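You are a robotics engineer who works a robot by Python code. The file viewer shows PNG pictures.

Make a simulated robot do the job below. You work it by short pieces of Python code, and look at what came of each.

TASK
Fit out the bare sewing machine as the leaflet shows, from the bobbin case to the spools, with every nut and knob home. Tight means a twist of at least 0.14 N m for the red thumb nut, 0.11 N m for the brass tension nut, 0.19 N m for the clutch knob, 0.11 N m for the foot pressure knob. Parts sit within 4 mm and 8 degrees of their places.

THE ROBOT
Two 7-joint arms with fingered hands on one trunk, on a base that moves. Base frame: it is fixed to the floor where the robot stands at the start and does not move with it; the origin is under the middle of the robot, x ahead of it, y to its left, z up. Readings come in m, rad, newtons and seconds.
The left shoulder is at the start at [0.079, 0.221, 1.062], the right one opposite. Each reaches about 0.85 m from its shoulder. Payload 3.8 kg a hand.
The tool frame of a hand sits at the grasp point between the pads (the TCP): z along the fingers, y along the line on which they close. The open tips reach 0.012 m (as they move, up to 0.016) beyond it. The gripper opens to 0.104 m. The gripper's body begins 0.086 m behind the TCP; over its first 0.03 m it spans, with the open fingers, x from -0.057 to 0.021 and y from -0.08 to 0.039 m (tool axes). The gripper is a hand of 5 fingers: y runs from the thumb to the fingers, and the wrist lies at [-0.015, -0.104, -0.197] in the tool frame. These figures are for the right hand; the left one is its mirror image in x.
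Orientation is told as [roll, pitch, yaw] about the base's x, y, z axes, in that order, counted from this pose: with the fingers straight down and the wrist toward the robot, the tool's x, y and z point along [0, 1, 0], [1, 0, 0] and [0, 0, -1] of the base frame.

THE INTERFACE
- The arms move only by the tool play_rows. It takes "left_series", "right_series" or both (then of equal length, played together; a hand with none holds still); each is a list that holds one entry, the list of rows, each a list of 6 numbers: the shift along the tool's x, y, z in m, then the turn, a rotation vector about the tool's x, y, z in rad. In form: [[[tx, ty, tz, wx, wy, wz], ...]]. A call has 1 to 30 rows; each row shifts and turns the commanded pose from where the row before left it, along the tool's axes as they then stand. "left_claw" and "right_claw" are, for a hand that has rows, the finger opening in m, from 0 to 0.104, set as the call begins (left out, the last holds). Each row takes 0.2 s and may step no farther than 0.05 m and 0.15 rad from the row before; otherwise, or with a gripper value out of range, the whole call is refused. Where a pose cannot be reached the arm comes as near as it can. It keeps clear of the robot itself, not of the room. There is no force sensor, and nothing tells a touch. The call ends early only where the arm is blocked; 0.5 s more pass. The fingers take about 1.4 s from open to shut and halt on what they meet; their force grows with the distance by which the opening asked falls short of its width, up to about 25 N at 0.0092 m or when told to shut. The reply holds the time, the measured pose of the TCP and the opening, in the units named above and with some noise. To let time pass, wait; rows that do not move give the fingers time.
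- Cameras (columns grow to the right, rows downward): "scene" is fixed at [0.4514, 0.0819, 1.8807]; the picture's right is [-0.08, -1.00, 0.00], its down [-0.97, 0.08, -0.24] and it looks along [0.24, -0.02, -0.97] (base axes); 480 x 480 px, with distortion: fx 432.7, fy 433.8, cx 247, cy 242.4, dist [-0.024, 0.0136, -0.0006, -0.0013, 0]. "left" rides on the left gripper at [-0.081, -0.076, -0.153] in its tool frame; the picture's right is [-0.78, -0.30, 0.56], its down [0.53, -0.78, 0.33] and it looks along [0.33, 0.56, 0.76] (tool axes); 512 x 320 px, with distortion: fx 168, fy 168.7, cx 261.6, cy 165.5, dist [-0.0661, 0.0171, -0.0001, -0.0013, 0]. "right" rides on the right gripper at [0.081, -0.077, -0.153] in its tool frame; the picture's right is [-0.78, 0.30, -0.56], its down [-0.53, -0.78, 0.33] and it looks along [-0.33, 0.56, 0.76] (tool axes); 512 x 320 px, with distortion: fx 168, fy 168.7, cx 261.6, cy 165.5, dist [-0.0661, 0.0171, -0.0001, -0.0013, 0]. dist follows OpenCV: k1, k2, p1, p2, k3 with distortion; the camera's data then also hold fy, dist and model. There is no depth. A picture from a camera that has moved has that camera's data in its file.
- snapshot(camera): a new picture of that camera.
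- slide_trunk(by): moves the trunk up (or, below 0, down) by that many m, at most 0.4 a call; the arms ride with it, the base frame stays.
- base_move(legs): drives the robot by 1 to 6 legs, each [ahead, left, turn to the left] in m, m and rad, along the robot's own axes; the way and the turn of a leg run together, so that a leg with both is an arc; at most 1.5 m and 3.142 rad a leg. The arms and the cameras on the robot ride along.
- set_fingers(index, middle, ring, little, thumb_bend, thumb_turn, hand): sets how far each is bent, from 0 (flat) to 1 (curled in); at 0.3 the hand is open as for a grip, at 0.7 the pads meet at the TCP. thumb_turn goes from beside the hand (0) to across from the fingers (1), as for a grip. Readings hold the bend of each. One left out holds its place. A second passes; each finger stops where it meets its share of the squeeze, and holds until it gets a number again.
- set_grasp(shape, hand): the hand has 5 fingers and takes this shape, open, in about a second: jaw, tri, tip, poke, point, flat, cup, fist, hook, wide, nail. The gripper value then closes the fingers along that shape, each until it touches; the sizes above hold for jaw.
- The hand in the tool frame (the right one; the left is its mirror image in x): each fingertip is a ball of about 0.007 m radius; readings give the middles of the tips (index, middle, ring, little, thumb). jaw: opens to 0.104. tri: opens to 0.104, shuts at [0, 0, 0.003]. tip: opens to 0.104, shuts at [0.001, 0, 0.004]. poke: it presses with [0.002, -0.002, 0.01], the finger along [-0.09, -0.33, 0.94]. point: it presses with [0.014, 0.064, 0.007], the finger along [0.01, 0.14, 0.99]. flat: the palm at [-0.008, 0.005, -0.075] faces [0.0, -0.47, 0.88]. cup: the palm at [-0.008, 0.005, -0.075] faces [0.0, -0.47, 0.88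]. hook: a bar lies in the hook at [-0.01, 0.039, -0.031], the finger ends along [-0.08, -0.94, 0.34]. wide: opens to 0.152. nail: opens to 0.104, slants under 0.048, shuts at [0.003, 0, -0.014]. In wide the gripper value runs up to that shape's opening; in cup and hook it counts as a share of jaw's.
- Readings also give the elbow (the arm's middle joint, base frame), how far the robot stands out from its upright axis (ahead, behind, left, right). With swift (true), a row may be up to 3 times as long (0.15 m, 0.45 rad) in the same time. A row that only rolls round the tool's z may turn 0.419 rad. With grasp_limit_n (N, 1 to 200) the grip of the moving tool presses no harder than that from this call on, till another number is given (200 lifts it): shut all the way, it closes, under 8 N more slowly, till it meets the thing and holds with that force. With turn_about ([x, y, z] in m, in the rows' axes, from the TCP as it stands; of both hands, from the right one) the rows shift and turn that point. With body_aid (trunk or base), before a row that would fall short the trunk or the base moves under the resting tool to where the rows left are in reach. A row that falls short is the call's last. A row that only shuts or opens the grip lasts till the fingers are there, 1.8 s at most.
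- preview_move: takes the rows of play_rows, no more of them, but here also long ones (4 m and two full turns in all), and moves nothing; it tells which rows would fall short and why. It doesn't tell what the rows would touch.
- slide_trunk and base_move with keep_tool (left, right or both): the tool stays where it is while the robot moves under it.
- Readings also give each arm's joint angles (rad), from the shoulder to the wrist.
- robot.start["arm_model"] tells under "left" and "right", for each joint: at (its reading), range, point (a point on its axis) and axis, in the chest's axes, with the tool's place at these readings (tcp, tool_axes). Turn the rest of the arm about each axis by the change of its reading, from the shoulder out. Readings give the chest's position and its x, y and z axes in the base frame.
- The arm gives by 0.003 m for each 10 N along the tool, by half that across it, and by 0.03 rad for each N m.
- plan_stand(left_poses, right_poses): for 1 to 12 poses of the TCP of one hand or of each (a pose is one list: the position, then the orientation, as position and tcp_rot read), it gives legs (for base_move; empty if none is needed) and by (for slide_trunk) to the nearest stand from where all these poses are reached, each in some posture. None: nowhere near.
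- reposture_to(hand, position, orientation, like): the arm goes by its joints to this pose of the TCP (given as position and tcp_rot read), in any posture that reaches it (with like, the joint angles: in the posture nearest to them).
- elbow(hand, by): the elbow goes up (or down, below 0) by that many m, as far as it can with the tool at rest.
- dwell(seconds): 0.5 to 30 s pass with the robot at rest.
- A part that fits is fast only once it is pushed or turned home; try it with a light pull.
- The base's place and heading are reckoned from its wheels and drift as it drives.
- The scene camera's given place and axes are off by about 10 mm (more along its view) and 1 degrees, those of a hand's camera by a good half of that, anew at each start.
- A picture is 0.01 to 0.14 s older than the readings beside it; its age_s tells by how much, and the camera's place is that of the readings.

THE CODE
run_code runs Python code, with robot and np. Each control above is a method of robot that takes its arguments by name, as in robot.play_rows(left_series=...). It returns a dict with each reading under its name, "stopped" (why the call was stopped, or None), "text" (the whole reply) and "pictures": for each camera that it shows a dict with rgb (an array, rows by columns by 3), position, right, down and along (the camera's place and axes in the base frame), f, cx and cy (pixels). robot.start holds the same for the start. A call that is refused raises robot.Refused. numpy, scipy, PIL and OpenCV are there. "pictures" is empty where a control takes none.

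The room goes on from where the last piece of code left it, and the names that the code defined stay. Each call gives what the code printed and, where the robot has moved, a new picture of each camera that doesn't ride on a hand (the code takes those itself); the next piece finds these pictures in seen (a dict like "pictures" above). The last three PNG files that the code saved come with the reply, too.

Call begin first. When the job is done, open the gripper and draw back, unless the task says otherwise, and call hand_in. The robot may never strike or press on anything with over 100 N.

Request:
begin()

```text
The code runs in /workdir/runs/start0.
time_s: 0.0
left_position: [0.5083, 0.3564, 1.2171]
left_tcp_rot: [-0.001, 0.0, 0.001]
left_grip_width: 0.1039
left_shape: jaw
left_bend: [0.3, 0.3, 0.3, 0.3, 0.3, 0.97]
left_fingertips: [[-0.0056, 0.0584, 0.003], [0.0115, 0.0592, 0.0037], [0.028, 0.0599, 0.0003], [0.0437, 0.057, -0.0188], [-0.0008, -0.0593, 0.002]]
left_joint angles: [2.101, 0.963, -0.792, 1.461, 1.292, -2.011, 0.354]
left_elbow: [0.2502, 0.4496, 1.1358]
right_position: [0.5181, -0.0829, 1.2262]
right_tcp_rot: [0.002, 0.0, 0.0]
right_grip_width: 0.1036
right_shape: jaw
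right_bend: [0.3, 0.3, 0.3, 0.3, 0.3, 0.97]
right_fingertips: [[0.0064, 0.0582, 0.0026], [-0.0111, 0.0594, 0.0032], [-0.0278, 0.059, 0.0], [-0.0424, 0.0569, -0.0192], [0.0004, -0.0593, 0.0018]]
right_joint angles: [2.274, 0.428, -1.045, 1.436, -1.819, 1.983, -2.231]
right_elbow: [0.3198, -0.3219, 1.1993]
trunk travel left (down, up): [-0.15, 0.306]
robot x, y, heading: [0.0004, -0.0014, 0.002]
stands out: [0.593, 0.316, 0.522, 0.398]
chest position: [0.0408, -0.0003, 1.0728]
chest axes: [[0.97, 0.0, -0.243], [0.0, 1.0, -0.0001], [0.243, 0.0001, 0.97]]
at 0 s; pictures: scene
```

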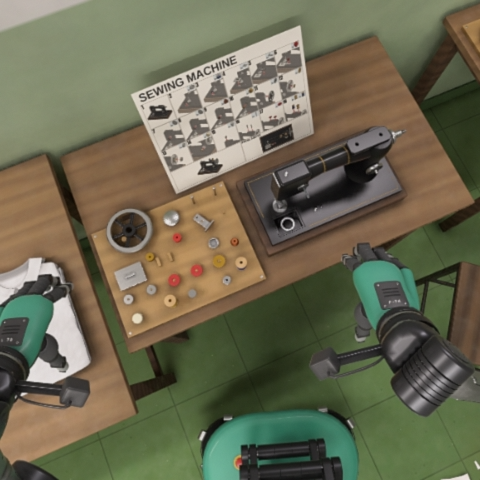

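```python
import numpy as np, cv2, json
from PIL import Image
print(robot.start.keys())
print(robot.start['text'] if 'text' in robot.start else '')
print(robot.start['arm_model'])
for k,v in robot.start['pictures'].items():
    print(k,{a:b for a,b in v.items() if a!='rgb'})
r=robot.snapshot(camera='left'); print(r['text']); print({a:b for a,b in r['pictures']['left'].items() if a!='rgb'})
Image.fromarray(r['pictures']['left']['rgb']).resize((1024,640),Image.LANCZOS).save('l.png')
r=robot.snapshot(camera='right')
Image.fromarray(r['pictures']['right']['rgb']).resize((1024,640),Image.LANCZOS).save('r.png')
Image.fromarray(robot.start['pictures']['scene']['rgb']).resize((1440,1440),Image.LANCZOS).save('s.png')
print([m for m in dir(robot) if not m.startswith('_')])
```

```text
dict_keys(['stopped', 'text', 'time_s', 'left_position', 'left_tcp_rot', 'left_grip_width', 'left_shape', 'left_bend', 'left_fingertips', 'left_joint angles', 'left_elbow', 'right_position', 'right_tcp_rot', 'right_grip_width', 'right_shape', 'right_bend', 'right_fingertips', 'right_joint angles', 'right_elbow', 'trunk travel left (down, up)', 'robot x, y, heading', 'stands out', 'chest position', 'chest axes', 'pictures', 'arm_model'])
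time_s: 0.0
left_position: [0.5083, 0.3564, 1.2171]
left_tcp_rot: [-0.001, 0.0, 0.001]
left_grip_width: 0.1039
left_shape: jaw
left_bend: [0.3, 0.3, 0.3, 0.3, 0.3, 0.97]
left_fingertips: [[-0.0056, 0.0584, 0.003], [0.0115, 0.0592, 0.0037], [0.028, 0.0599, 0.0003], [0.0437, 0.057, -0.0188], [-0.0008, -0.0593, 0.002]]
left_joint angles: [2.101, 0.963, -0.792, 1.461, 1.292, -2.011, 0.354]
left_elbow: [0.2502, 0.4496, 1.1358]
right_position: [0.5181, -0.0829, 1.2262]
right_tcp_rot: [0.002, 0.0, 0.0]
right_grip_width: 0.1036
right_shape: jaw
right_bend: [0.3, 0.3, 0.3, 0.3, 0.3, 0.97]
right_fingertips: [[0.0064, 0.0582, 0.0026], [-0.0111, 0.0594, 0.0032], [-0.0278, 0.059, 0.0], [-0.0424, 0.0569, -0.0192], [0.0004, -0.0593, 0.0018]]
right_joint angles: [2.274, 0.428, -1.045, 1.436, -1.819, 1.983, -2.231]
right_elbow: [0.3198, -0.3219, 1.1993]
trunk travel left (down, up): [-0.15, 0.306]
robot x, y, heading: [0.0004, -0.0014, 0.002]
stands out: [0.593, 0.316, 0.522, 0.398]
chest position: [0.0408, -0.0003, 1.0728]
chest axes: [[0.97, 0.0, -0.243], [0.0, 1.0, -0.0001], [0.243, 0.0001, 0.97]]
{'left': {'at': [2.10085, 0.96307, -0.79308, 1.46136, 1.29119, -2.0101, 0.35517], 'range': [[-1.15192, 2.96706], [-0.40143, 2.56563], [-2.56563, 2.56563], [0.03491, 2.51327], [-2.86234, 2.86234], [-2.00713, 2.00713], [-3.00197, 3.00197]], 'point': [[0.0396, 0.152, 0.0002], [0.0396, 0.221, 0.0002], [0.0827, 0.2929, 0.0255], [0.1878, 0.4487, 0.1112], [0.2231, 0.4412, 0.2141], [0.2682, 0.371, 0.421], [0.311, 0.371, 0.3864]], 'axis': [[0.0, -1.0, -0.0001], [-0.5059, -0.0001, 0.8626], [-0.4925, -0.821, -0.2889], [0.8574, -0.4006, -0.3231], [-0.2025, 0.3147, -0.9273], [-0.2183, -0.9376, -0.2706], [-0.7779, -0.0002, 0.6284]], 'slides': [False, False, False, False, False, False, False], 'tcp': [0.4175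, 0.356, 0.255], 'tool_axes': [[-0.0003, 1.0, 0.0001], [0.97, 0.0002, 0.2431], [0.2431, 0.0001, -0.97]]}, 'right': {'at': [2.27399, 0.42761, -1.04475, 1.43623, -1.81933, 1.982, -2.23071], 'range': [[-1.15192, 2.96706], [-0.40143, 2.56563], [-2.56563, 2.56563], [0.03491, 2.51327], [-2.86234, 2.86234], [-2.00713, 2.00713], [-3.00197, 3.00197]], 'point': [[0.0396, -0.1522, 0.0002], [0.0396, -0.2212, 0.0002], [0.1004, -0.2575, 0.0517], [0.2407, -0.319, 0.1903], [0.2657, -0.2583, 0.2773], [0.2751, -0.0968, 0.4309], [0.3179, -0.0968, 0.3963]], 'axis': [[0.0, -1.0, -0.0001], [0.6469, 0.0001, -0.7625], [0.6939, -0.4147, 0.5887], [-0.7182, -0.457, 0.5247], [0.0422, 0.7241, 0.6884], [-0.4965, 0.6131, -0.6145], [0.7779, 0.0001, -0.6284]], 'slides': [False, False, False, False, False, False, False], 'tcp': [0.4244, -0.0818, 0.2649], 'tool_axes': [[0.0, 1.0, 0.0001], [0.97, 0.0, 0.2431], [0.2431, 0.0001, -0.97]]}}
scene {'position': array([0.4514, 0.0819, 1.8807]), 'right': array([-0.0828, -0.9966,  0.    ]), 'down': array([-0.9684,  0.0805, -0.2361]), 'along': array([ 0.2353, -0.0196, -0.9717]), 'f': 432.7, 'cx': 247.0, 'cy': 242.4, 'fy': 433.8, 'dist': array([-0.024 ,  0.0136, -0.0006, -0.0013,  0.    ]), 'model': 'radial', 'age_s': 0.041}
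right {'position': array([4.4030e-01, 1.0000e-04, 1.3783e+00]), 'right': array([ 0.2955, -0.7757,  0.5576]), 'down': array([-0.7764, -0.5351, -0.3329]), 'along': array([ 0.5566, -0.3346, -0.7604]), 'f': 168.0, 'cx': 261.6, 'cy': 165.5, 'fy': 168.7, 'dist': array([-0.0661,  0.0171, -0.0001, -0.0013,  0.    ]), 'model': 'radial', 'age_s': 0.035}
left {'position': array([0.4322, 0.2753, 1.3675]), 'right': array([-0.2969, -0.7757, -0.5569]), 'down': array([-0.7764,  0.5355, -0.3321]), 'along': array([ 0.5558,  0.3338, -0.7614]), 'f': 168.0, 'cx': 261.6, 'cy': 165.5, 'fy': 168.7, 'dist': array([-0.0661,  0.0171, -0.0001, -0.0013,  0.    ]), 'model': 'radial', 'age_s': 0.036}
taken
{'position': array([0.4322, 0.2753, 1.3675]), 'right': array([-0.2969, -0.7757, -0.5569]), 'down': array([-0.7764,  0.5355, -0.3321]), 'along': array([ 0.5558,  0.3338, -0.7614]), 'f': 168.0, 'cx': 261.6, 'cy': 165.5, 'fy': 168.7, 'dist': array([-0.0661,  0.0171, -0.0001, -0.0013,  0.    ]), 'model': 'radial', 'age_s': 0.036}
['Refused', 'start']
at 0 s; pictures: l.png, r.png, s.png
```

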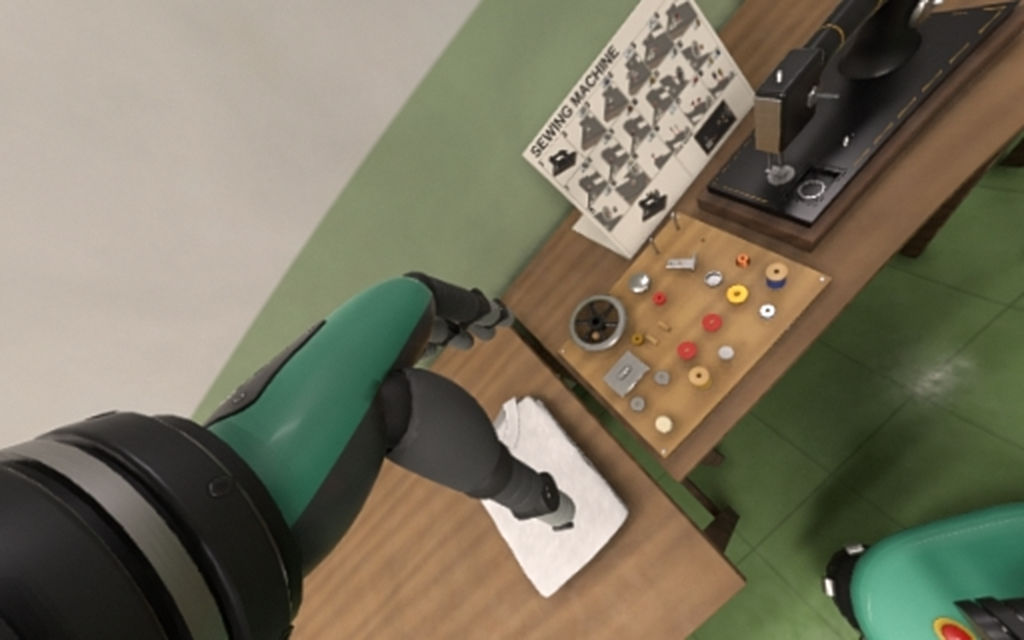

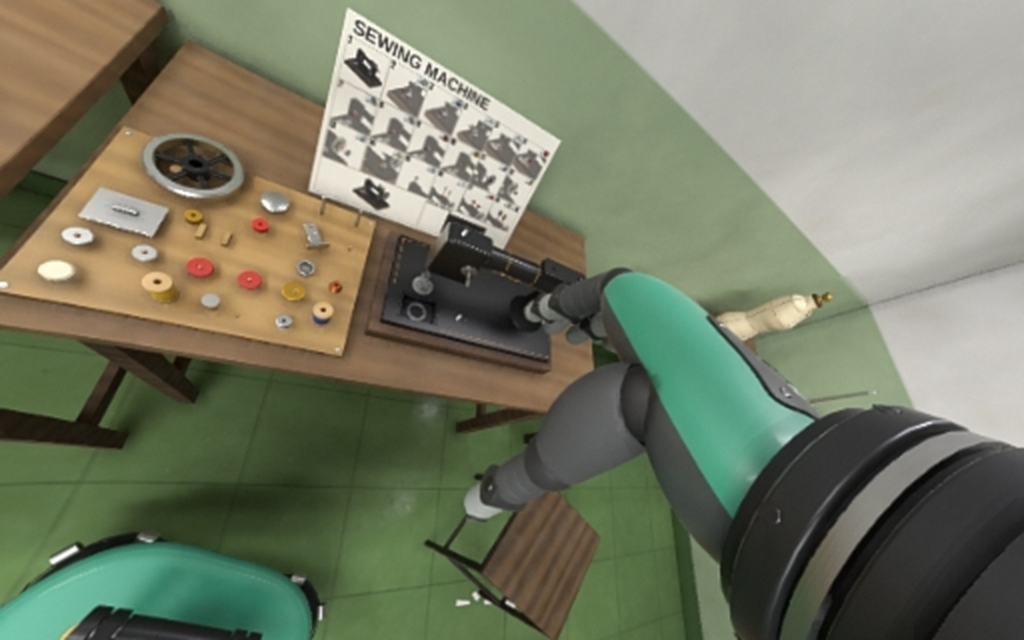

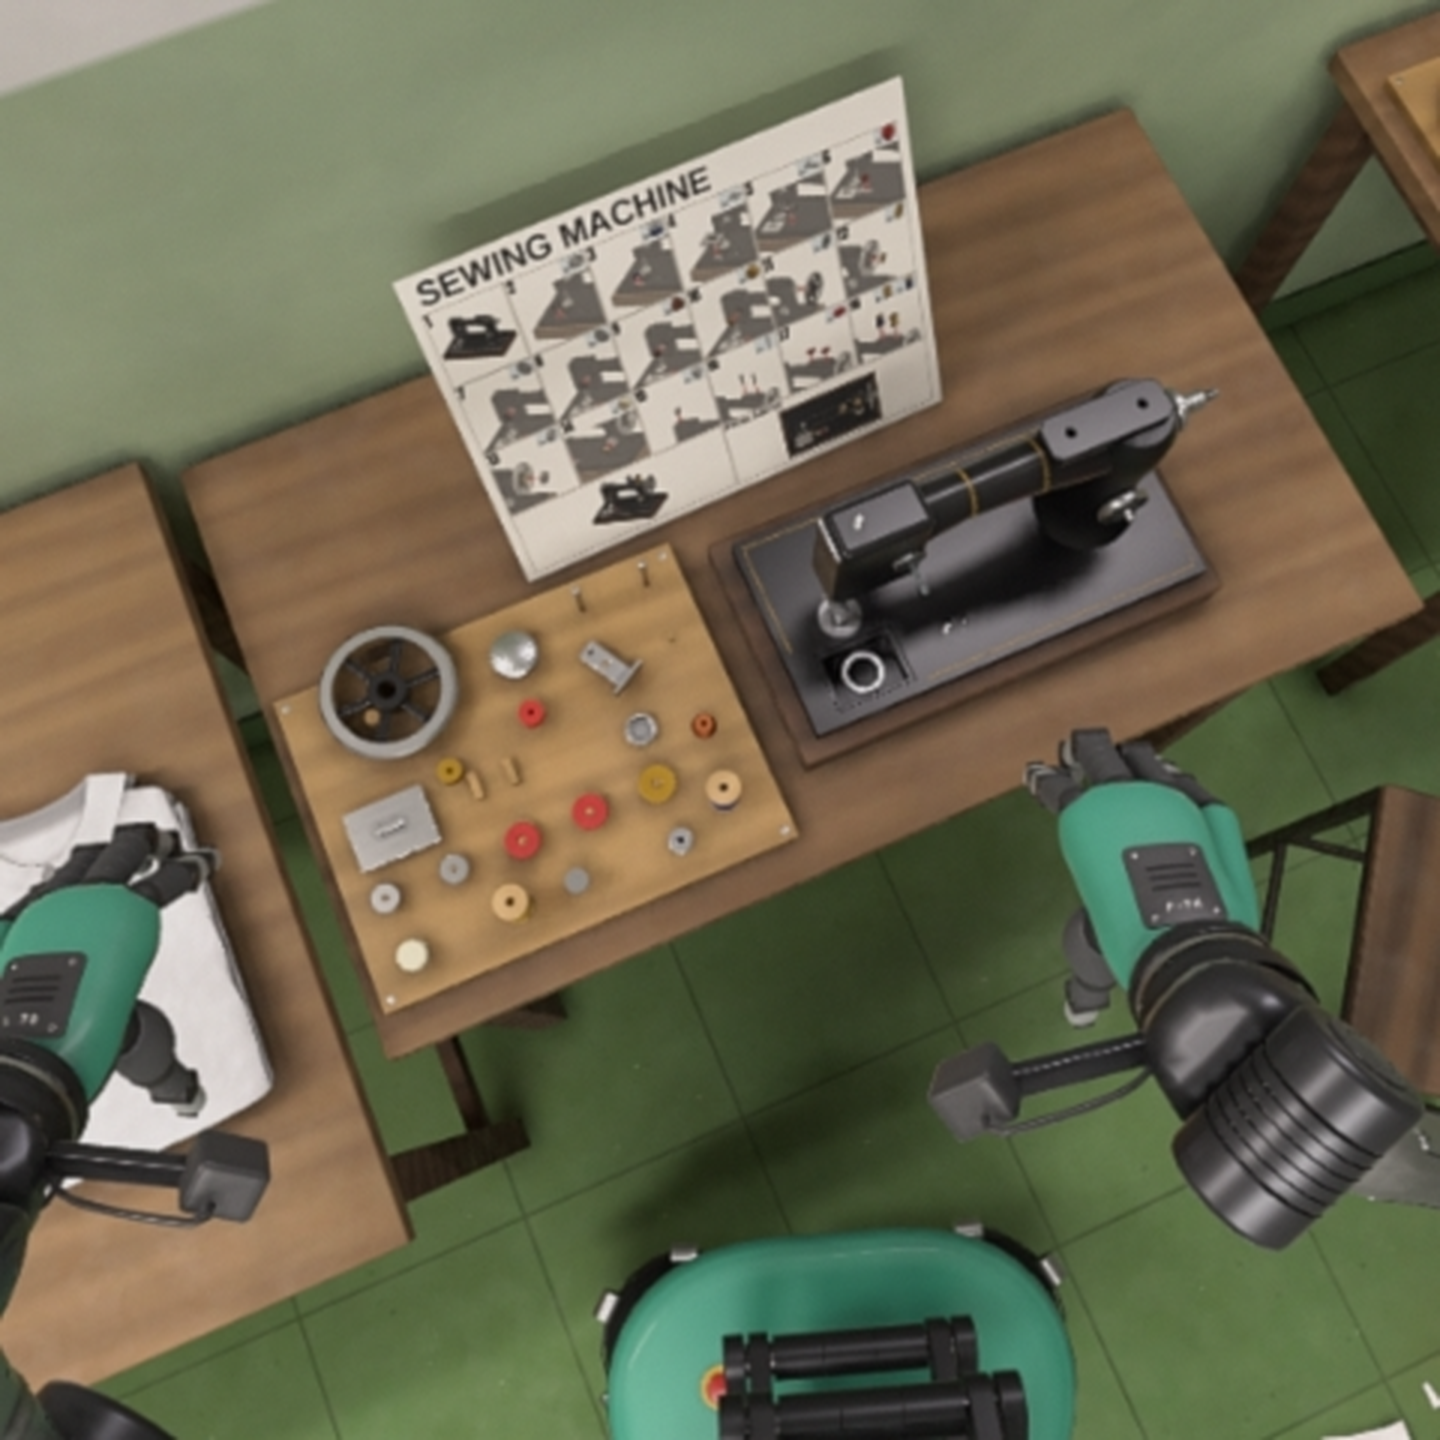

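```python
import numpy as np, cv2, time
from PIL import Image, ImageDraw
from scipy.spatial.transform import Rotation as Rot
np.set_printoptions(precision=4,suppress=True,linewidth=160)
R0=np.array([[0,1,0],[1,0,0],[0,0,-1]],float).T
def rpy2R(rpy): return Rot.from_euler('xyz',rpy).as_matrix()@R0
def R2rpy(R): return Rot.from_matrix(R@R0.T).as_euler('xyz')
def Kof(p): return np.array([[p['f'],0,p['cx']],[0,p['fy'],p['cy']],[0,0,1.]])
def camR(p): return np.array([p['right'],p['down'],p['along']]).T
def ray(p,uv):
    n=cv2.undistortPointsIter(np.array([[uv]],float),Kof(p),np.array(p['dist'],float),None,None,(cv2.TERM_CRITERIA_COUNT|cv2.TERM_CRITERIA_EPS,100,1e-10))[0,0]
    d=camR(p)@np.array([n[0],n[1],1.]); return np.array(p['position'],float),d/np.linalg.norm(d)
def proj(p,X):
    X=np.atleast_2d(np.array(X,float)); c=(X-p['position'])@camR(p)
    uv=cv2.projectPoints(c,np.zeros(3),np.zeros(3),Kof(p),np.array(p['dist'],float))[0][:,0]
    return uv if len(uv)>1 else uv[0]
def onz(p,uv,z):
    o,d=ray(p,uv); return o+d*(z-o[2])/d[2]
def tri(*obs):
    A=np.zeros((3,3));b=np.zeros(3);rs=[]
    for p,uv in obs:
        o,d=ray(p,uv);M=np.eye(3)-np.outer(d,d);A+=M;b+=M@o;rs.append((o,M))
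    X=np.linalg.solve(A,b); return X,np.array([np.linalg.norm(M@(X-o)) for o,M in rs])
S0=robot.start['pictures']['scene']
L0=robot.snapshot(camera='left')['pictures']['left']; Rr0=robot.snapshot(camera='right')['pictures']['right']
def s3(x,y): return ((x+.5)/3-.5,(y+.5)/3-.5)
def s2(x,y): return ((x+.5)/2-.5,(y+.5)/2-.5)
pts={'board_fr':(s3(785,830),s2(822,279),s2(337,349)),
'board_fl':(s3(391,1000),s2(664,452),s2(3,285)),
'board_bl':(s3(286,709),s2(562,352),s2(128,132)),
'leaf_tl':(s3(393,285),s2(523,155),s2(348,9)),
'leaf_bl':(s3(529,580),s2(630,258),s2(309,191)),
'hook':(s3(862,671),s2(812,190),s2(418,311)),
'headpin':(s3(858,521),s2(779,76),None),
'wheel':(s3(388,690),s2(598,322),s2(194,164)),
'leaf_tr':(s3(901,77),None,s2(561,141)),
}
for k,v in pts.items():
    print(k,*tri(*[(p,u) for p,u in zip((S0,L0,Rr0),v) if u is not None]))
```

```text
board_fr [0.6312 0.0377 0.7669] [0.0086 0.0034 0.0061]
board_fl [0.5109 0.3777 0.768 ] [0.0046 0.0036 0.0011]
board_bl [0.7657 0.4647 0.7777] [0.0076 0.005  0.0028]
leaf_tl [1.016  0.3035 1.0199] [0.0085 0.0038 0.0066]
leaf_bl [0.8746 0.2494 0.7632] [0.0082 0.0037 0.0048]
hook [ 0.7607 -0.0411  0.7908] [0.0083 0.0045 0.0079]
headpin [ 0.8288 -0.0349  0.9655] [0.0037 0.0037]
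wheel [0.7676 0.368  0.8004] [0.0076 0.0041 0.0044]
leaf_tr [ 1.1592 -0.0896  1.0307] [0.0107 0.0107]
at 0 s; pictures: none, as the robot has not moved
```

```python
th=np.radians(19.5); nv=np.array([np.cos(th),np.sin(th),0]); lv=np.array([-np.sin(th),np.cos(th),0])
def T(X): return np.array([X@nv,X@lv,X[2]])
print('table fl',T(onz(S0,s3(388,1052),0.755)),'fr',T(onz(S0,s3(1421,606),0.755)),'bl',T(onz(S0,s3(180,472),0.755)),'br',T(onz(S0,s3(1130,108),0.755)))
X,e=tri((S0,s3(410,1240)),(L0,s2(745,582)));print('side table corner',X,T(X),e)
print('foot L',T(onz(S0,s3(560,1015),0.03)),T(onz(S0,s3(528,1140),0.03)),'foot R',T(onz(S0,s3(1325,690),0.03)),T(onz(Rr0,s2(457,430),0.03)))
for uv in [(555,493),(600,537),(553,637),(477,570)]:
    print('seat',T(onz(Rr0,s2(*uv),0.45)))
print('seat scene',T(onz(S0,s3(1385,787),0.45)))
for uv in [(427,543),(478,477)]: print('chair leg',T(onz(Rr0,s2(*uv),0.0)))
for uv in [(610,1305),(685,1250),(968,1228),(1052,1270)]: print('base',onz(S0,s3(*uv),0.2))
print('shaft',T(onz(S0,s3(1218,393),0.94)))
```

```text
table fl [0.5691 0.2015 0.755 ] fr [ 0.5505 -0.8031  0.755 ] bl [1.1446 0.1942 0.755 ] br [ 1.1299 -0.8119  0.755 ]
side table corner [0.3152 0.3708 0.7332] [0.4209 0.2443 0.7332] [0.0003 0.0003]
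foot L [0.5926 0.1417 0.03  ] [0.4562 0.2452 0.03  ] foot R [ 0.5597 -1.0725  0.03  ] [ 0.6114 -0.7134  0.03  ]
seat [ 0.3853 -0.8936  0.45  ]
seat [ 0.2464 -1.0868  0.45  ]
seat [ 0.0076 -0.8815  0.45  ]
seat [ 0.1972 -0.6284  0.45  ]
seat scene [ 0.409  -0.8507  0.45  ]
chair leg [ 0.1972 -0.6477  0.    ]
chair leg [ 0.4326 -0.8402  0.    ]
base [0.1586 0.2658 0.2   ]
base [0.2135 0.171  0.2   ]
base [ 0.2094 -0.176   0.2   ]
base [ 0.1526 -0.2723  0.2   ]
shaft [ 0.7556 -0.6278  0.94  ]
at 0 s; pictures: none, as the robot has not moved
```

```python
r=robot.base_move(legs=[[0,0,th-0.002],[0.13,-0.2,0]])
print(r['text'])
```

```text
time_s: 3.3
left_position: [0.5528, 0.3613, 1.216]
left_tcp_rot: [0.004, 0.003, 0.338]
left_grip_width: 0.1039
left_shape: jaw
left_bend: [0.3, 0.3, 0.3, 0.3, 0.3, 0.97]
left_fingertips: [[-0.0056, 0.0584, 0.003], [0.0115, 0.0592, 0.0037], [0.028, 0.0599, 0.0003], [0.0437, 0.057, -0.0188], [-0.0008, -0.0593, 0.002]]
left_joint angles: [2.1, 0.963, -0.792, 1.461, 1.292, -2.009, 0.354]
left_elbow: [0.2802, 0.365, 1.1342]
right_position: [0.7063, -0.0486, 1.2244]
right_tcp_rot: [0.001, 0.004, 0.337]
right_grip_width: 0.1036
right_shape: jaw
right_bend: [0.3, 0.3, 0.3, 0.3, 0.3, 0.97]
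right_fingertips: [[0.0064, 0.0582, 0.0026], [-0.0111, 0.0594, 0.0032], [-0.0278, 0.059, 0.0], [-0.0424, 0.0569, -0.0192], [0.0004, -0.0593, 0.0018]]
right_joint angles: [2.274, 0.426, -1.045, 1.435, -1.82, 1.983, -2.232]
right_elbow: [0.5978, -0.3347, 1.199]
trunk travel left (down, up): [-0.15, 0.306]
robot x, y, heading: [0.1884, -0.1418, 0.341]
stands out: [0.594, 0.35, 0.521, 0.399]
chest position: [0.2295, -0.1301, 1.0711]
chest axes: [[0.9146, 0.3227, -0.2436], [-0.3325, 0.9431, 0.0009], [0.23, 0.0802, 0.9699]]
at 3 s; pictures: scene
```

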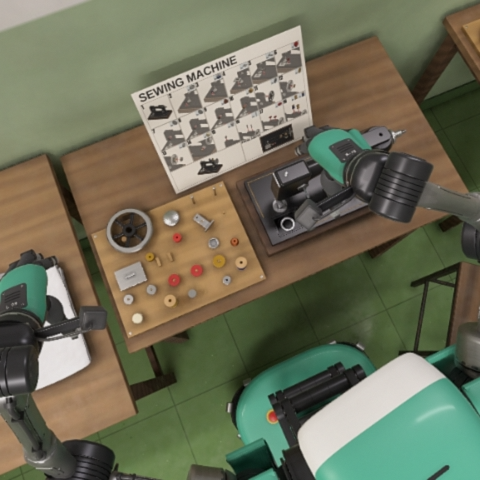

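```python
import pickle, os
RW=Rot.from_euler('z',th).as_matrix()   # W -> base
ST={'r':r}
LOG=[]
def upd(r):
    if 'left_position' in r: ST['r']=r
    if r.get('stopped'): print('STOPPED:',r['stopped'])
    return r
def pose(h,r=None):
    r=r or ST['r']; return RW.T@np.array(r[h+'_position']), RW.T@rpy2R(r[h+'_tcp_rot'])
def O(roll=0,pitch=0,yaw=0): return rpy2R(np.radians([roll,pitch,yaw]))
def show(h):
    p,R=pose(h); r=ST['r']
    print(h,'p',p,'rpy',np.degrees(R2rpy(R)).round(1),'w',r[h+'_grip_width'],'q',np.round(r[h+'_joint angles'],2),'t',r['time_s'])
def mkrows(p,R,wps,step=0.04,astep=0.13):
    rows=[]
    for (p1,R1) in wps:
        p1=np.array(p1,float); R1=R if R1 is None else R1
        rv=Rot.from_matrix(R.T@R1).as_rotvec()
        n=max(1,int(np.ceil(max(np.linalg.norm(p1-p)/step,np.linalg.norm(rv)/astep)-1e-9)))
        dp=(p1-p)/n; dR=Rot.from_rotvec(rv/n).as_matrix()
        for i in range(n):
            rows.append([float(x) for x in list(R.T@dp)+list(rv/n)]); R=R@dR
        p=p1;R=R1
    return rows
def play(h,rows,claw=None,**kw):
    for i in range(0,len(rows),30):
        a={h+'_series':[rows[i:i+30]]}
        if claw is not None and i==0: a[h+'_claw']=float(claw)
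        r=upd(robot.play_rows(**a,**kw))
        if r.get('stopped'): break
    return r
def prev(h,wps,step=0.15,astep=0.3):
    p,R=pose(h); rows=mkrows(p,R,wps,step,astep)
    r=robot.preview_move(**{h+'_series':[rows]}); return r['text']
def go(h,p1,R1=None,step=0.04,astep=0.13,claw=None,**kw):
    p,R=pose(h); r=play(h,mkrows(p,R,[(p1,R1)],step,astep),claw,**kw)
    p2,R2=pose(h); e=np.linalg.norm(p2-np.array(p1))
    if e>0.003: print('off by',p2-np.array(p1))
    return r
def camW(p):
    q=dict(p)
    for k in('position','right','down','along'): q[k]=RW.T@np.array(p[k])
    return q
SHOTS=[]
def snap(c):
    r=robot.snapshot(camera=c); q=camW(r['pictures'][c]); q['cam']=c
    if c!='scene': q['tp'],q['tR']=pose(c); q['tips']=np.array(ST['r'][c+'_fingertips'])
    q['id']=len(SHOTS); SHOTS.append(q); return q
def save(q,name,scale=2,box=None):
    im=Image.fromarray(q['rgb'] if isinstance(q,dict) else q)
    if box: im=im.crop(box)
    im.resize((int(im.width*scale),int(im.height*scale)),Image.BICUBIC).save(name)
S0w=camW(S0); L0w=camW(L0); R0w=camW(Rr0)
upd(robot.set_grasp(shape='fist',hand='left'))
print(prev('left',[([0.80,-0.02,1.1],O(0,-40,0)),([0.90,-0.08,0.97],O(0,-40,0))]))
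```

```text
every row is in reach
left fingertips at the last pose, as now bent (base frame): [[0.839, 0.204, 1.01], [0.834, 0.218, 1.008], [0.823, 0.231, 1.01], [0.818, 0.243, 1.012], [0.885, 0.204, 1.0]]
at 5 s; pictures: scene
```

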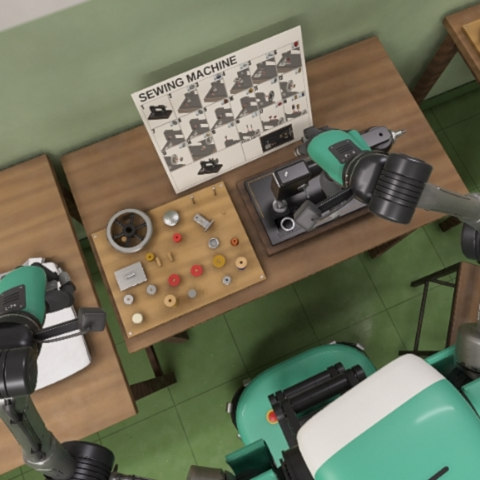

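```python
go('left',[0.80,-0.02,1.1],O(0,-40,0)); show('left'); a=snap('left')
go('left',[0.90,-0.08,0.97],O(0,-40,0)); show('left'); b=snap('left')
save(a,'a.png',2.5); save(b,'b.png',2.5)
```

```text
left p [ 0.7995 -0.0219  1.1006] rpy [ -0.1 -40.1  -0.2] w 0.0962 q [ 1.66  0.89 -1.02  1.94  0.52 -1.2   0.99] t 7.6
left p [ 0.8983 -0.0785  0.9708] rpy [  0.1 -39.8  -0.3] w 0.0962 q [ 1.5   0.58 -1.16  1.53  0.18 -0.96  1.12] t 9.2
at 9 s; pictures: scene, a.png, b.png
```

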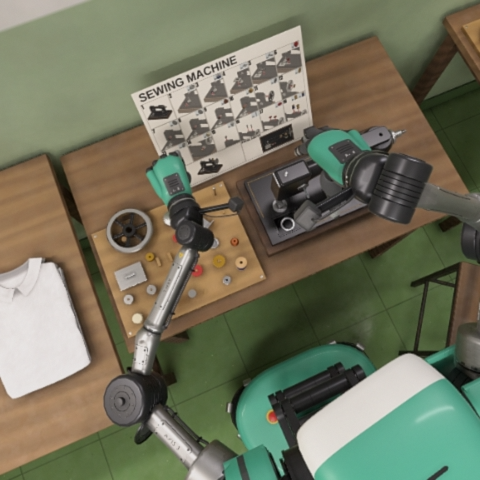

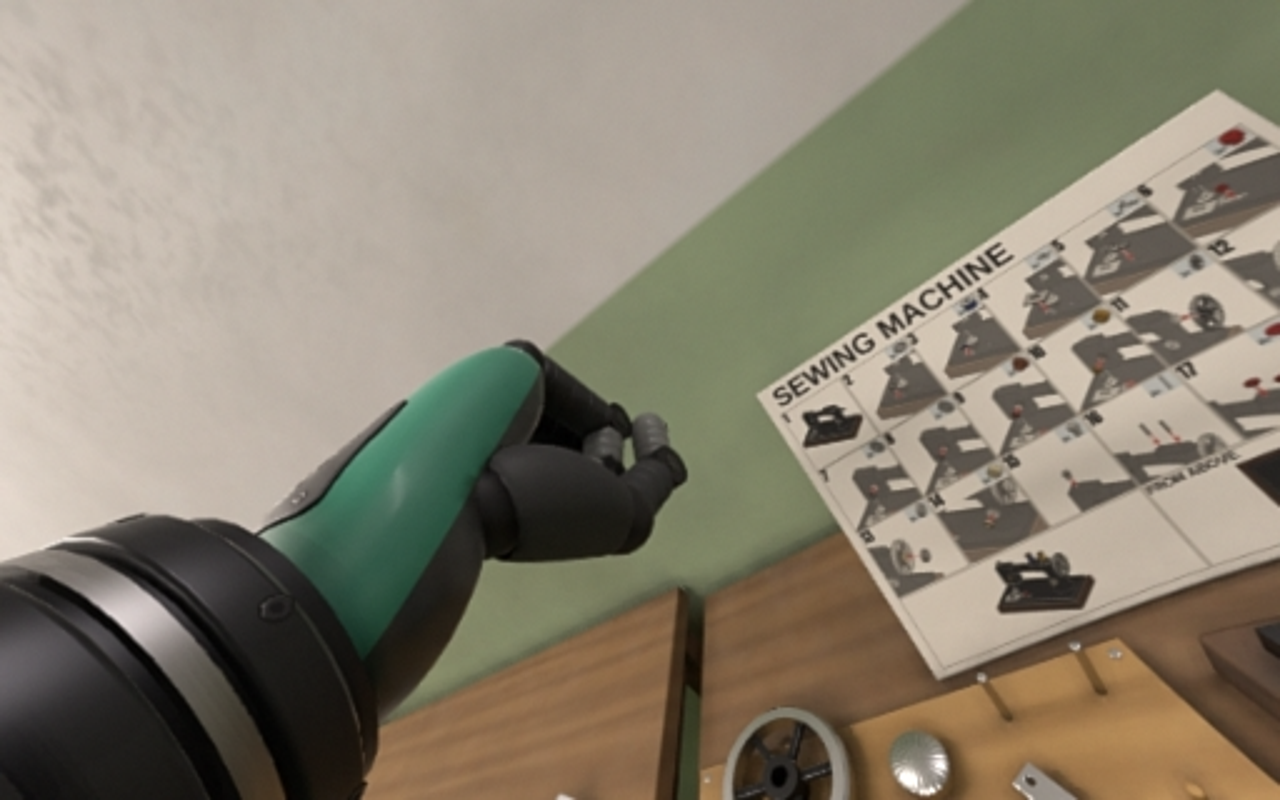

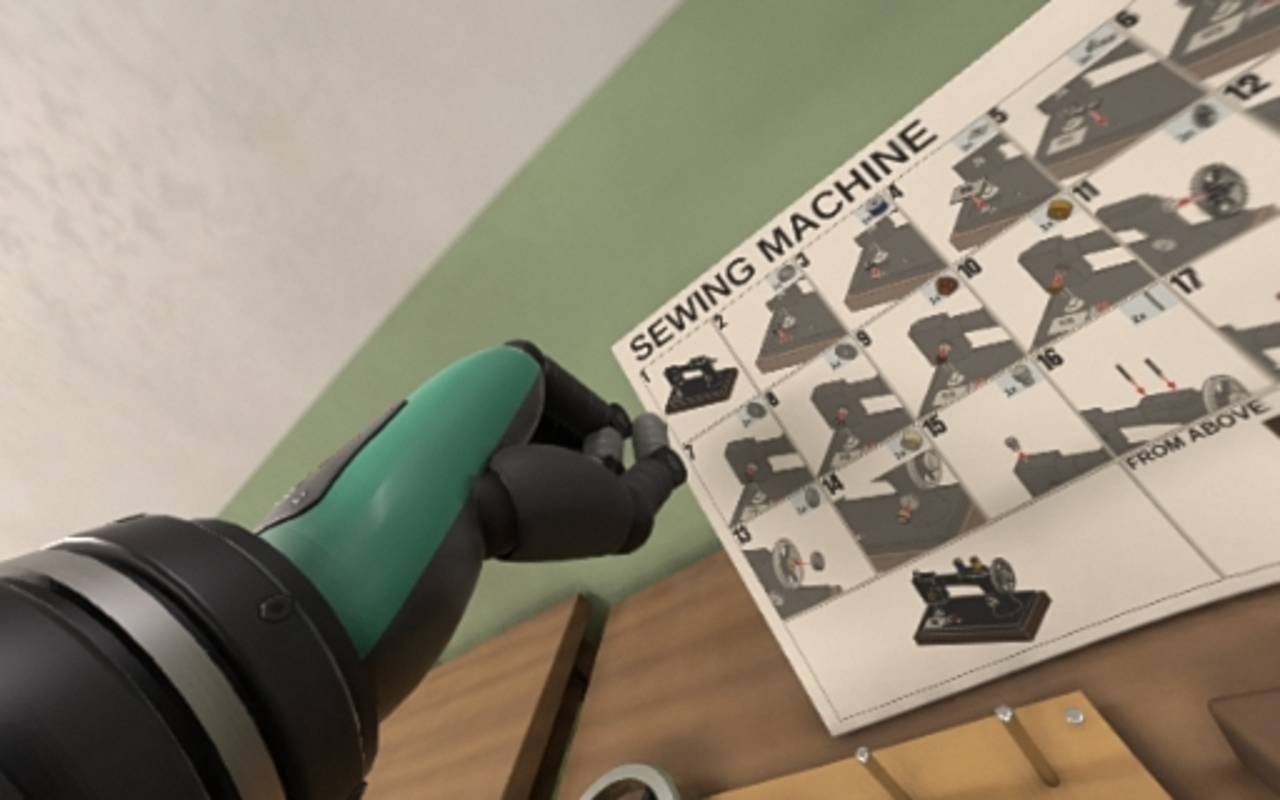

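```python
def sc(s): return lambda x,y: ((x+.5)/s-.5,(y+.5)/s-.5)
s25=sc(2.5)
TL,e=tri((a,s25(757,393)),(b,s25(612,347)),(R0w,s2(348,9)),(L0w,s2(523,155)));print(TL,e)
BL,e=tri((a,s25(938,679)),(b,s25(833,737)),(R0w,s2(309,191)),(L0w,s2(630,258)));print(BL,e)
TR,e=tri((a,s25(1218,89)),(R0w,s2(561,141)),(S0w,s3(901,77)));print(TR,e)
print(np.linalg.norm(TL-BL),np.linalg.norm(TR-TL))
ex=(TR-TL)/np.linalg.norm(TR-TL); ey=BL-TL; ey-=ex*(ey@ex); ey/=np.linalg.norm(ey); en=np.cross(ey,ex); print(ex,ey,en)
def rect(q,o,ex,ey,w,h,ppm):
    xs,ys=np.meshgrid(np.arange(int(w*ppm))/ppm,np.arange(int(h*ppm))/ppm)
    X=o+xs[...,None]*ex+ys[...,None]*ey
    c=(X-q['position'])@camR(q); z=c[...,2]; x=c[...,0]/z; y=c[...,1]/z; r2=x*x+y*y
    k1,k2,p1,p2,_=q['dist']; f=1+k1*r2+k2*r2*r2
    u=q['f']*(x*f+2*p1*x*y+p2*(r2+2*x*x))+q['cx']; v=q['fy']*(y*f+p1*(r2+2*y*y)+2*p2*x*y)+q['cy']
    u[z<=0]=-10
    return cv2.remap(q['rgb'],u.astype(np.float32),v.astype(np.float32),cv2.INTER_CUBIC)
def handpts(h,box=([-0.058,-0.052,-0.129],[0.028,0.041,-0.012])):
    lo,hi=box; P=[[x,y,z] for x in np.linspace(lo[0],hi[0],3) for y in np.linspace(lo[1],hi[1],3) for z in np.linspace(lo[2],hi[2],4)]
    rad=[0.]*len(P)
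    P+=[[-0.015,-0.104,-0.197],[0.081,-0.077,-0.153],[-0.015,-0.06,-0.145]]; rad+=[0.055,0.03,0.045]
    P=np.array(P)
    if h=='left': P[:,0]*=-1
    return P,np.array(rad)
def dbox(X,lo,hi): return np.linalg.norm(np.maximum(0,np.maximum(np.array(lo)-X,X-np.array(hi))),axis=-1)
def clr(h,p,R):
    P,rad=handpts(h); X=p+P@R.T
    Y=np.stack([(X-TL)@ex,(X-TL)@ey,(X-TL)@en],-1)
    return dict(leaf=(dbox(Y,[0,0,-0.12],[0.42,0.3,0])-rad).min().round(3),mach=(dbox(X,[0.71,-0.64,0.7],[0.83,-0.25,0.99])-rad).min().round(3),table=(X[:,2]-rad-0.82).min().round(3))
CAMT={'left':np.array([-0.081,-0.076,-0.153]),'right':np.array([0.081,-0.077,-0.153])}
for p,R in [([0.97,0.0,0.93],O(0,-40,10)),([0.96,-0.06,1.0],O(0,-40,35)),([0.96,-0.10,1.03],O(0,-50,45)),([0.93,-0.02,0.92],O(0,-40,40))]:
    p=np.array(p); c=p+R@CAMT['left']-TL; print(p,clr('left',p,R),c@ex,c@ey,c@en)
Image.fromarray(rect(b,TL,ex,ey,0.42,0.3,3400)).save('a.png')
```

```text
[ 1.058  -0.0508  1.0211] [0.0019 0.0026 0.0041 0.0034]
[ 0.9091 -0.0539  0.7601] [0.0016 0.0017 0.0031 0.0001]
[ 1.0736 -0.4764  1.02  ] [0.0033 0.0105 0.0121]
0.30047704700275113 0.42595257190676067
[ 0.0366 -0.9993 -0.0025] [-0.4952 -0.016  -0.8686] [-0.868  -0.033   0.4954]
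[0.97 0.   0.93] {'leaf': np.float64(0.038), 'mach': np.float64(0.113), 'table': np.float64(0.086)} 0.047874988164113064 0.1335622847542281 0.18859148809999512
[ 0.96 -0.06  1.  ] {'leaf': np.float64(0.062), 'mach': np.float64(0.067), 'table': np.float64(0.156)} 0.15859513680018325 0.05057198919895151 0.18492319340882704
[ 0.96 -0.1   1.03] {'leaf': np.float64(0.083), 'mach': np.float64(0.032), 'table': np.float64(0.178)} 0.21788517403697066 0.03924814669165268 0.1689437503182277
[ 0.93 -0.02  0.92] {'leaf': np.float64(0.054), 'mach': np.float64(0.044), 'table': np.float64(0.076)} 0.12476019601209405 0.12749038840445787 0.15814186452405984
at 9 s; pictures: a.png
```

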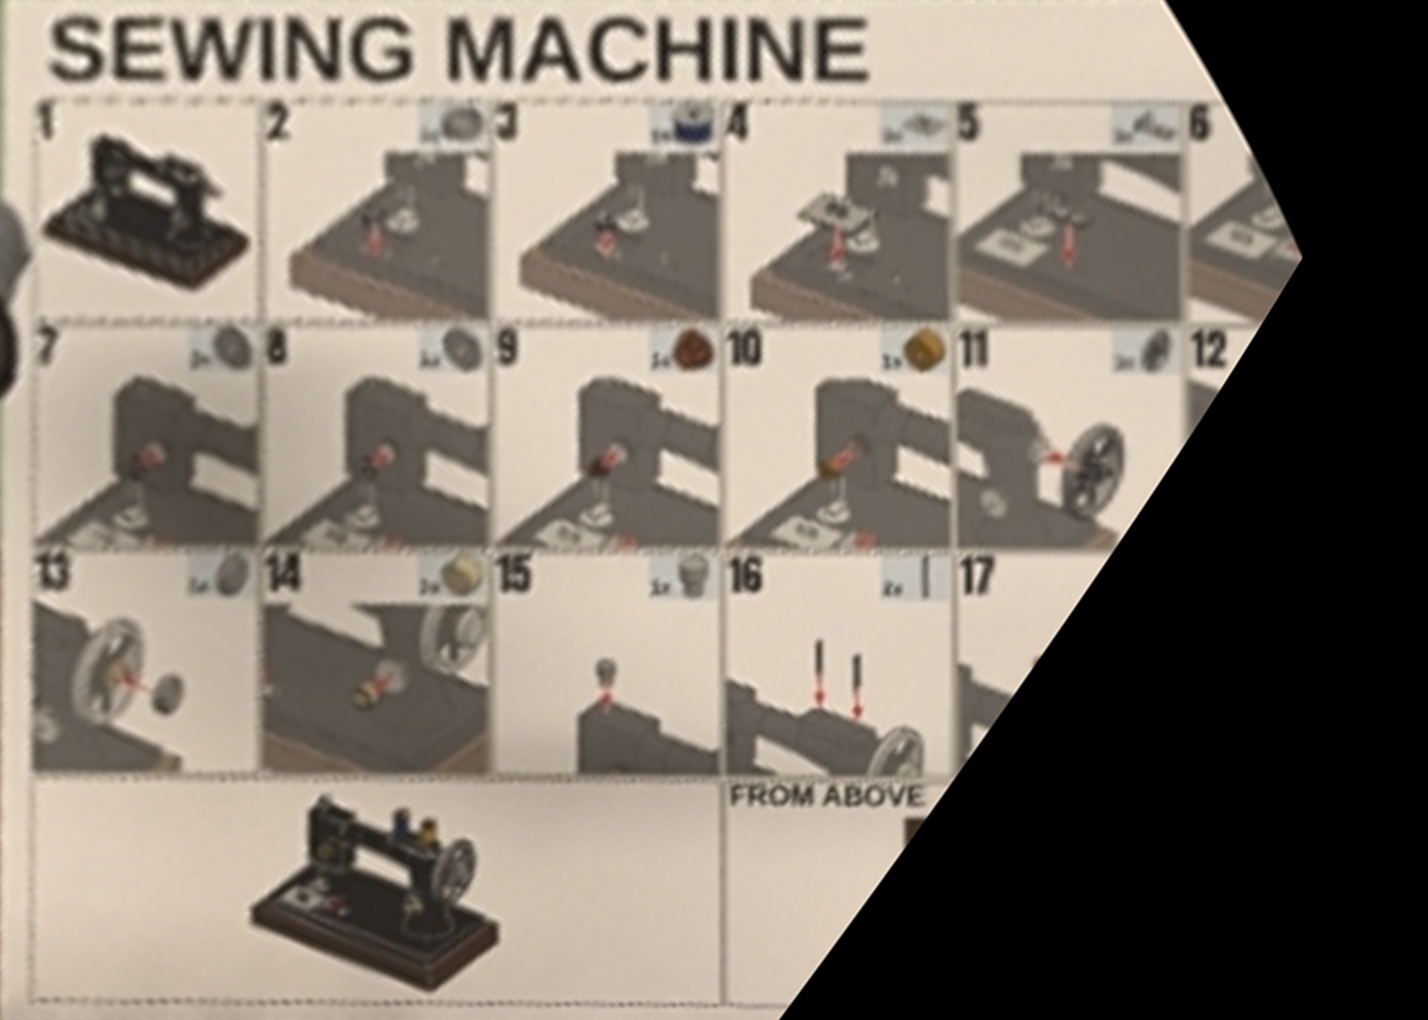

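```python
from scipy.optimize import least_squares, minimize
AM=robot.start['arm_model']
def rodr(a,t):
    K=np.array([[0,-a[2],a[1]],[a[2],0,-a[0]],[-a[1],a[0],0]]); return np.eye(3)+np.sin(t)*K+(1-np.cos(t))*K@K
ARM={h:dict(at=np.array(AM[h]['at']),rng=np.array(AM[h]['range']),pt=np.array(AM[h]['point']),ax=np.array(AM[h]['axis'])/np.linalg.norm(AM[h]['axis'],axis=1)[:,None],tcp=np.array(AM[h]['tcp']),R=Rot.from_matrix(np.array(AM[h]['tool_axes']).T).as_matrix()) for h in AM}
def chest(r=None):
    r=r or ST['r']; return RW.T@np.array(r['chest position']), RW.T@Rot.from_matrix(np.array(r['chest axes']).T).as_matrix()
def fk(h,q,ch=None):
    A=ARM[h]; t,R=ch or chest(); t=t.copy(); pts=[];axs=[]
    for i in range(7):
        pts.append(R@A['pt'][i]+t); axs.append(R@A['ax'][i])
        Ri=rodr(A['ax'][i],q[i]-A['at'][i]); t=t+R@(A['pt'][i]-Ri@A['pt'][i]); R=R@Ri
    return R@A['tcp']+t,R@A['R'],np.array(pts),np.array(axs)
def ik(h,p,R,q0=None,ch=None,marg=0.05,it=60):
    A=ARM[h]; ch=ch or chest(); q=np.array(q0 if q0 is not None else ST['r'][h+'_joint angles'],float); lo=A['rng'][:,0]+marg; hi=A['rng'][:,1]-marg; q=np.clip(q,lo,hi)
    for k in range(it):
        pp,RR,pts,axs=fk(h,q,ch); e=np.r_[p-pp,0.3*Rot.from_matrix(R@RR.T).as_rotvec()]
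        if np.linalg.norm(e)<2e-4: break
        J=np.vstack([np.cross(axs,pp-pts).T,0.3*axs.T]); free=np.ones(7,bool)
        for _ in range(3):
            Jf=J*free; dq=Jf.T@np.linalg.solve(Jf@Jf.T+1e-4*np.eye(6),e)
            bad=((q<=lo+1e-9)&(dq<0))|((q>=hi-1e-9)&(dq>0))
            if not bad.any(): break
            free&=~bad
        dq*=min(1,0.4/(np.abs(dq).max()+1e-9)); q=np.clip(q+dq,lo,hi)
    return q,np.linalg.norm(e)
for h in('left','right'):
    p,R,pts,_=fk(h,ST['r'][h+'_joint angles']); print(p-pose(h)[0],Rot.from_matrix(R.T@pose(h)[1]).as_rotvec(),pts[3],RW.T@ST['r'][h+'_elbow'])
def fakecam(h,p,R):
    base=L0w if h=='left' else R0w; tp,tR=pose(h,robot.start)
    q=dict(base); q['position']=p+R@(tR.T@(base['position']-tp))
    for k in('right','down','along'): q[k]=R@(tR.T@base[k])
    return q
def viewscore(h,p,R,cx,cy,hw=0.034,hh=0.033):
    q=fakecam(h,p,R); X=np.array([TL+ex*(cx+i*hw)+ey*(cy+j*hh) for i,j in[(-1,-1),(1,-1),(1,1),(-1,1)]])
    c=(X-q['position'])@camR(q)
    if (c[:,2]<0.02).any() or (np.abs(c[:,:2]/c[:,2:])>2).any(): return 0
    uv=proj(q,X)
    u=uv[:,0] if h=='left' else 523-uv[:,0]
    if (u<285).any() or (uv[:,0]>508).any() or (uv[:,0]<3).any() or (uv[:,1]<3).any() or (uv[:,1]>316).any(): return 0
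    J=np.array([(uv[1]+uv[2]-uv[0]-uv[3])/2,(uv[2]+uv[3]-uv[0]-uv[1])/2]); return np.linalg.svd(J)[1][-1]
rng=np.random.default_rng(0)
def findview(h,cx,cy,hw=0.034,hh=0.033,N=2500):
    sg=1 if h=='left' else -1
    def f(x):
        R=O(*x[3:]); p=x[:3]; c=clr(h,p,R)
        if c['leaf']<0.025 or c['mach']<0.03 or c['table']<0.02: return -1
        return viewscore(h,p,R,cx,cy,hw,hh)
    C=TL+ex*cx+ey*cy; best=(0,None)
    for k in range(N):
        if best[1] is None or k<N//3:
            x=np.r_[C+en*rng.uniform(0.04,0.15)+rng.normal(0,0.07,3)+[0,sg*0.06,0],rng.uniform(-40,40),rng.uniform(-60,10),sg*rng.uniform(-10,50)]
        else: x=best[1]+rng.normal(0,1,6)*[.008,.008,.008,4,4,4]
        s=f(x)
        if s>best[0]:
            q,e=ik(h,x[:3],O(*x[3:]),marg=0.2,it=25)
            if e<1e-3: best=(s,x)
    return best
t0=time.time()
V={}
V['a']=('left',findview('left',0.14,0.062,0.068))
V['b']=('left',findview('left',0.28,0.062,0.068))
V['c']=('left',findview('left',0.11,0.13,0.068))
V['d']=('left',findview('left',0.11,0.26,0.04))
for k,v in V.items(): print(k,v)
print(time.time()-t0)
```

```text
[ 0.0013 -0.0005  0.0011] [-0.     -0.0009  0.0014] [0.4612 0.1618 0.994 ] [0.4594 0.1616 0.9928]
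[-0.0005 -0.0009  0.0023] [0.0041 0.0015 0.0022] [ 0.4522 -0.5165  1.1998] [ 0.4536 -0.5159  1.1998]
a ('left', (np.float64(77.60189500201118), array([  0.9504,  -0.096 ,   1.0265,  34.3508, -37.6272,   8.0972])))
b ('left', (np.float64(76.64696088729178), array([  1.003 ,  -0.2371,   1.0846, -24.3599, -63.337 ,  20.0536])))
c ('left', (np.float64(107.63888204450816), array([  1.038 ,  -0.1144,   1.022 ,  44.6905, -38.2168, -47.4395])))
d ('left', (np.float64(75.48246234450588), array([ 0.8413, -0.0478,  0.841 , 19.7063, -0.6072, 38.8943])))
6.4837806224823
at 9 s; pictures: none, as the robot has not moved
```

```python
def burst(h,p,R,n=5,d=0.004):
    out=[]
    for i in range(n):
        go(h,np.array(p)+(rng.uniform(-d,d,3) if i else 0),R); out.append(snap(h))
    return out
def merge(qs,x0,y0,w,hh,ppm=7000,sharp=1.2,sig=5):
    o=TL+ex*x0+ey*y0; ims=[rect(q,o,ex,ey,w,hh,ppm).astype(np.float32) for q in qs]
    g0=cv2.GaussianBlur(ims[0].mean(2),(0,0),3); acc=ims[0].copy(); wt=(ims[0].sum(2)>0).astype(np.float32)
    for im in ims[1:]:
        g=cv2.GaussianBlur(im.mean(2),(0,0),3); M=np.eye(3,dtype=np.float32)
        m=cv2.erode(((im.sum(2)>0)&(ims[0].sum(2)>0)).astype(np.uint8),np.ones((31,31),np.uint8))
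        try: _,M=cv2.findTransformECC(g0,g,M,cv2.MOTION_HOMOGRAPHY,(3,60,1e-5),m,1)
        except cv2.error: continue
        wi=cv2.warpPerspective(im,M,g.shape[::-1],flags=cv2.INTER_LINEAR+cv2.WARP_INVERSE_MAP); acc+=wi; wt+=(wi.sum(2)>0)
    acc/=np.maximum(wt,1)[...,None]
    acc=acc+sharp*(acc-cv2.GaussianBlur(acc,(0,0),sig))
    return Image.fromarray((255*(np.clip(acc,0,255)/255)**0.8).astype(np.uint8))
go('left',[0.90,-0.08,1.03],O(20,-40,5))
BA=burst('left',[0.955,-0.096,1.02],O(34,-38,8)); show('left')
save(BA[0],'a.png',2.5)
merge(BA,0.07,0.025,0.21,0.14).save('b.png')
```

```text
left p [ 0.951  -0.0987  1.0221] rpy [ 34.1 -37.9   7.8] w 0.0962 q [ 1.82 -0.17 -1.36  0.46  0.01 -1.25  0.96] t 15.6
at 16 s; pictures: scene, a.png, b.png
```

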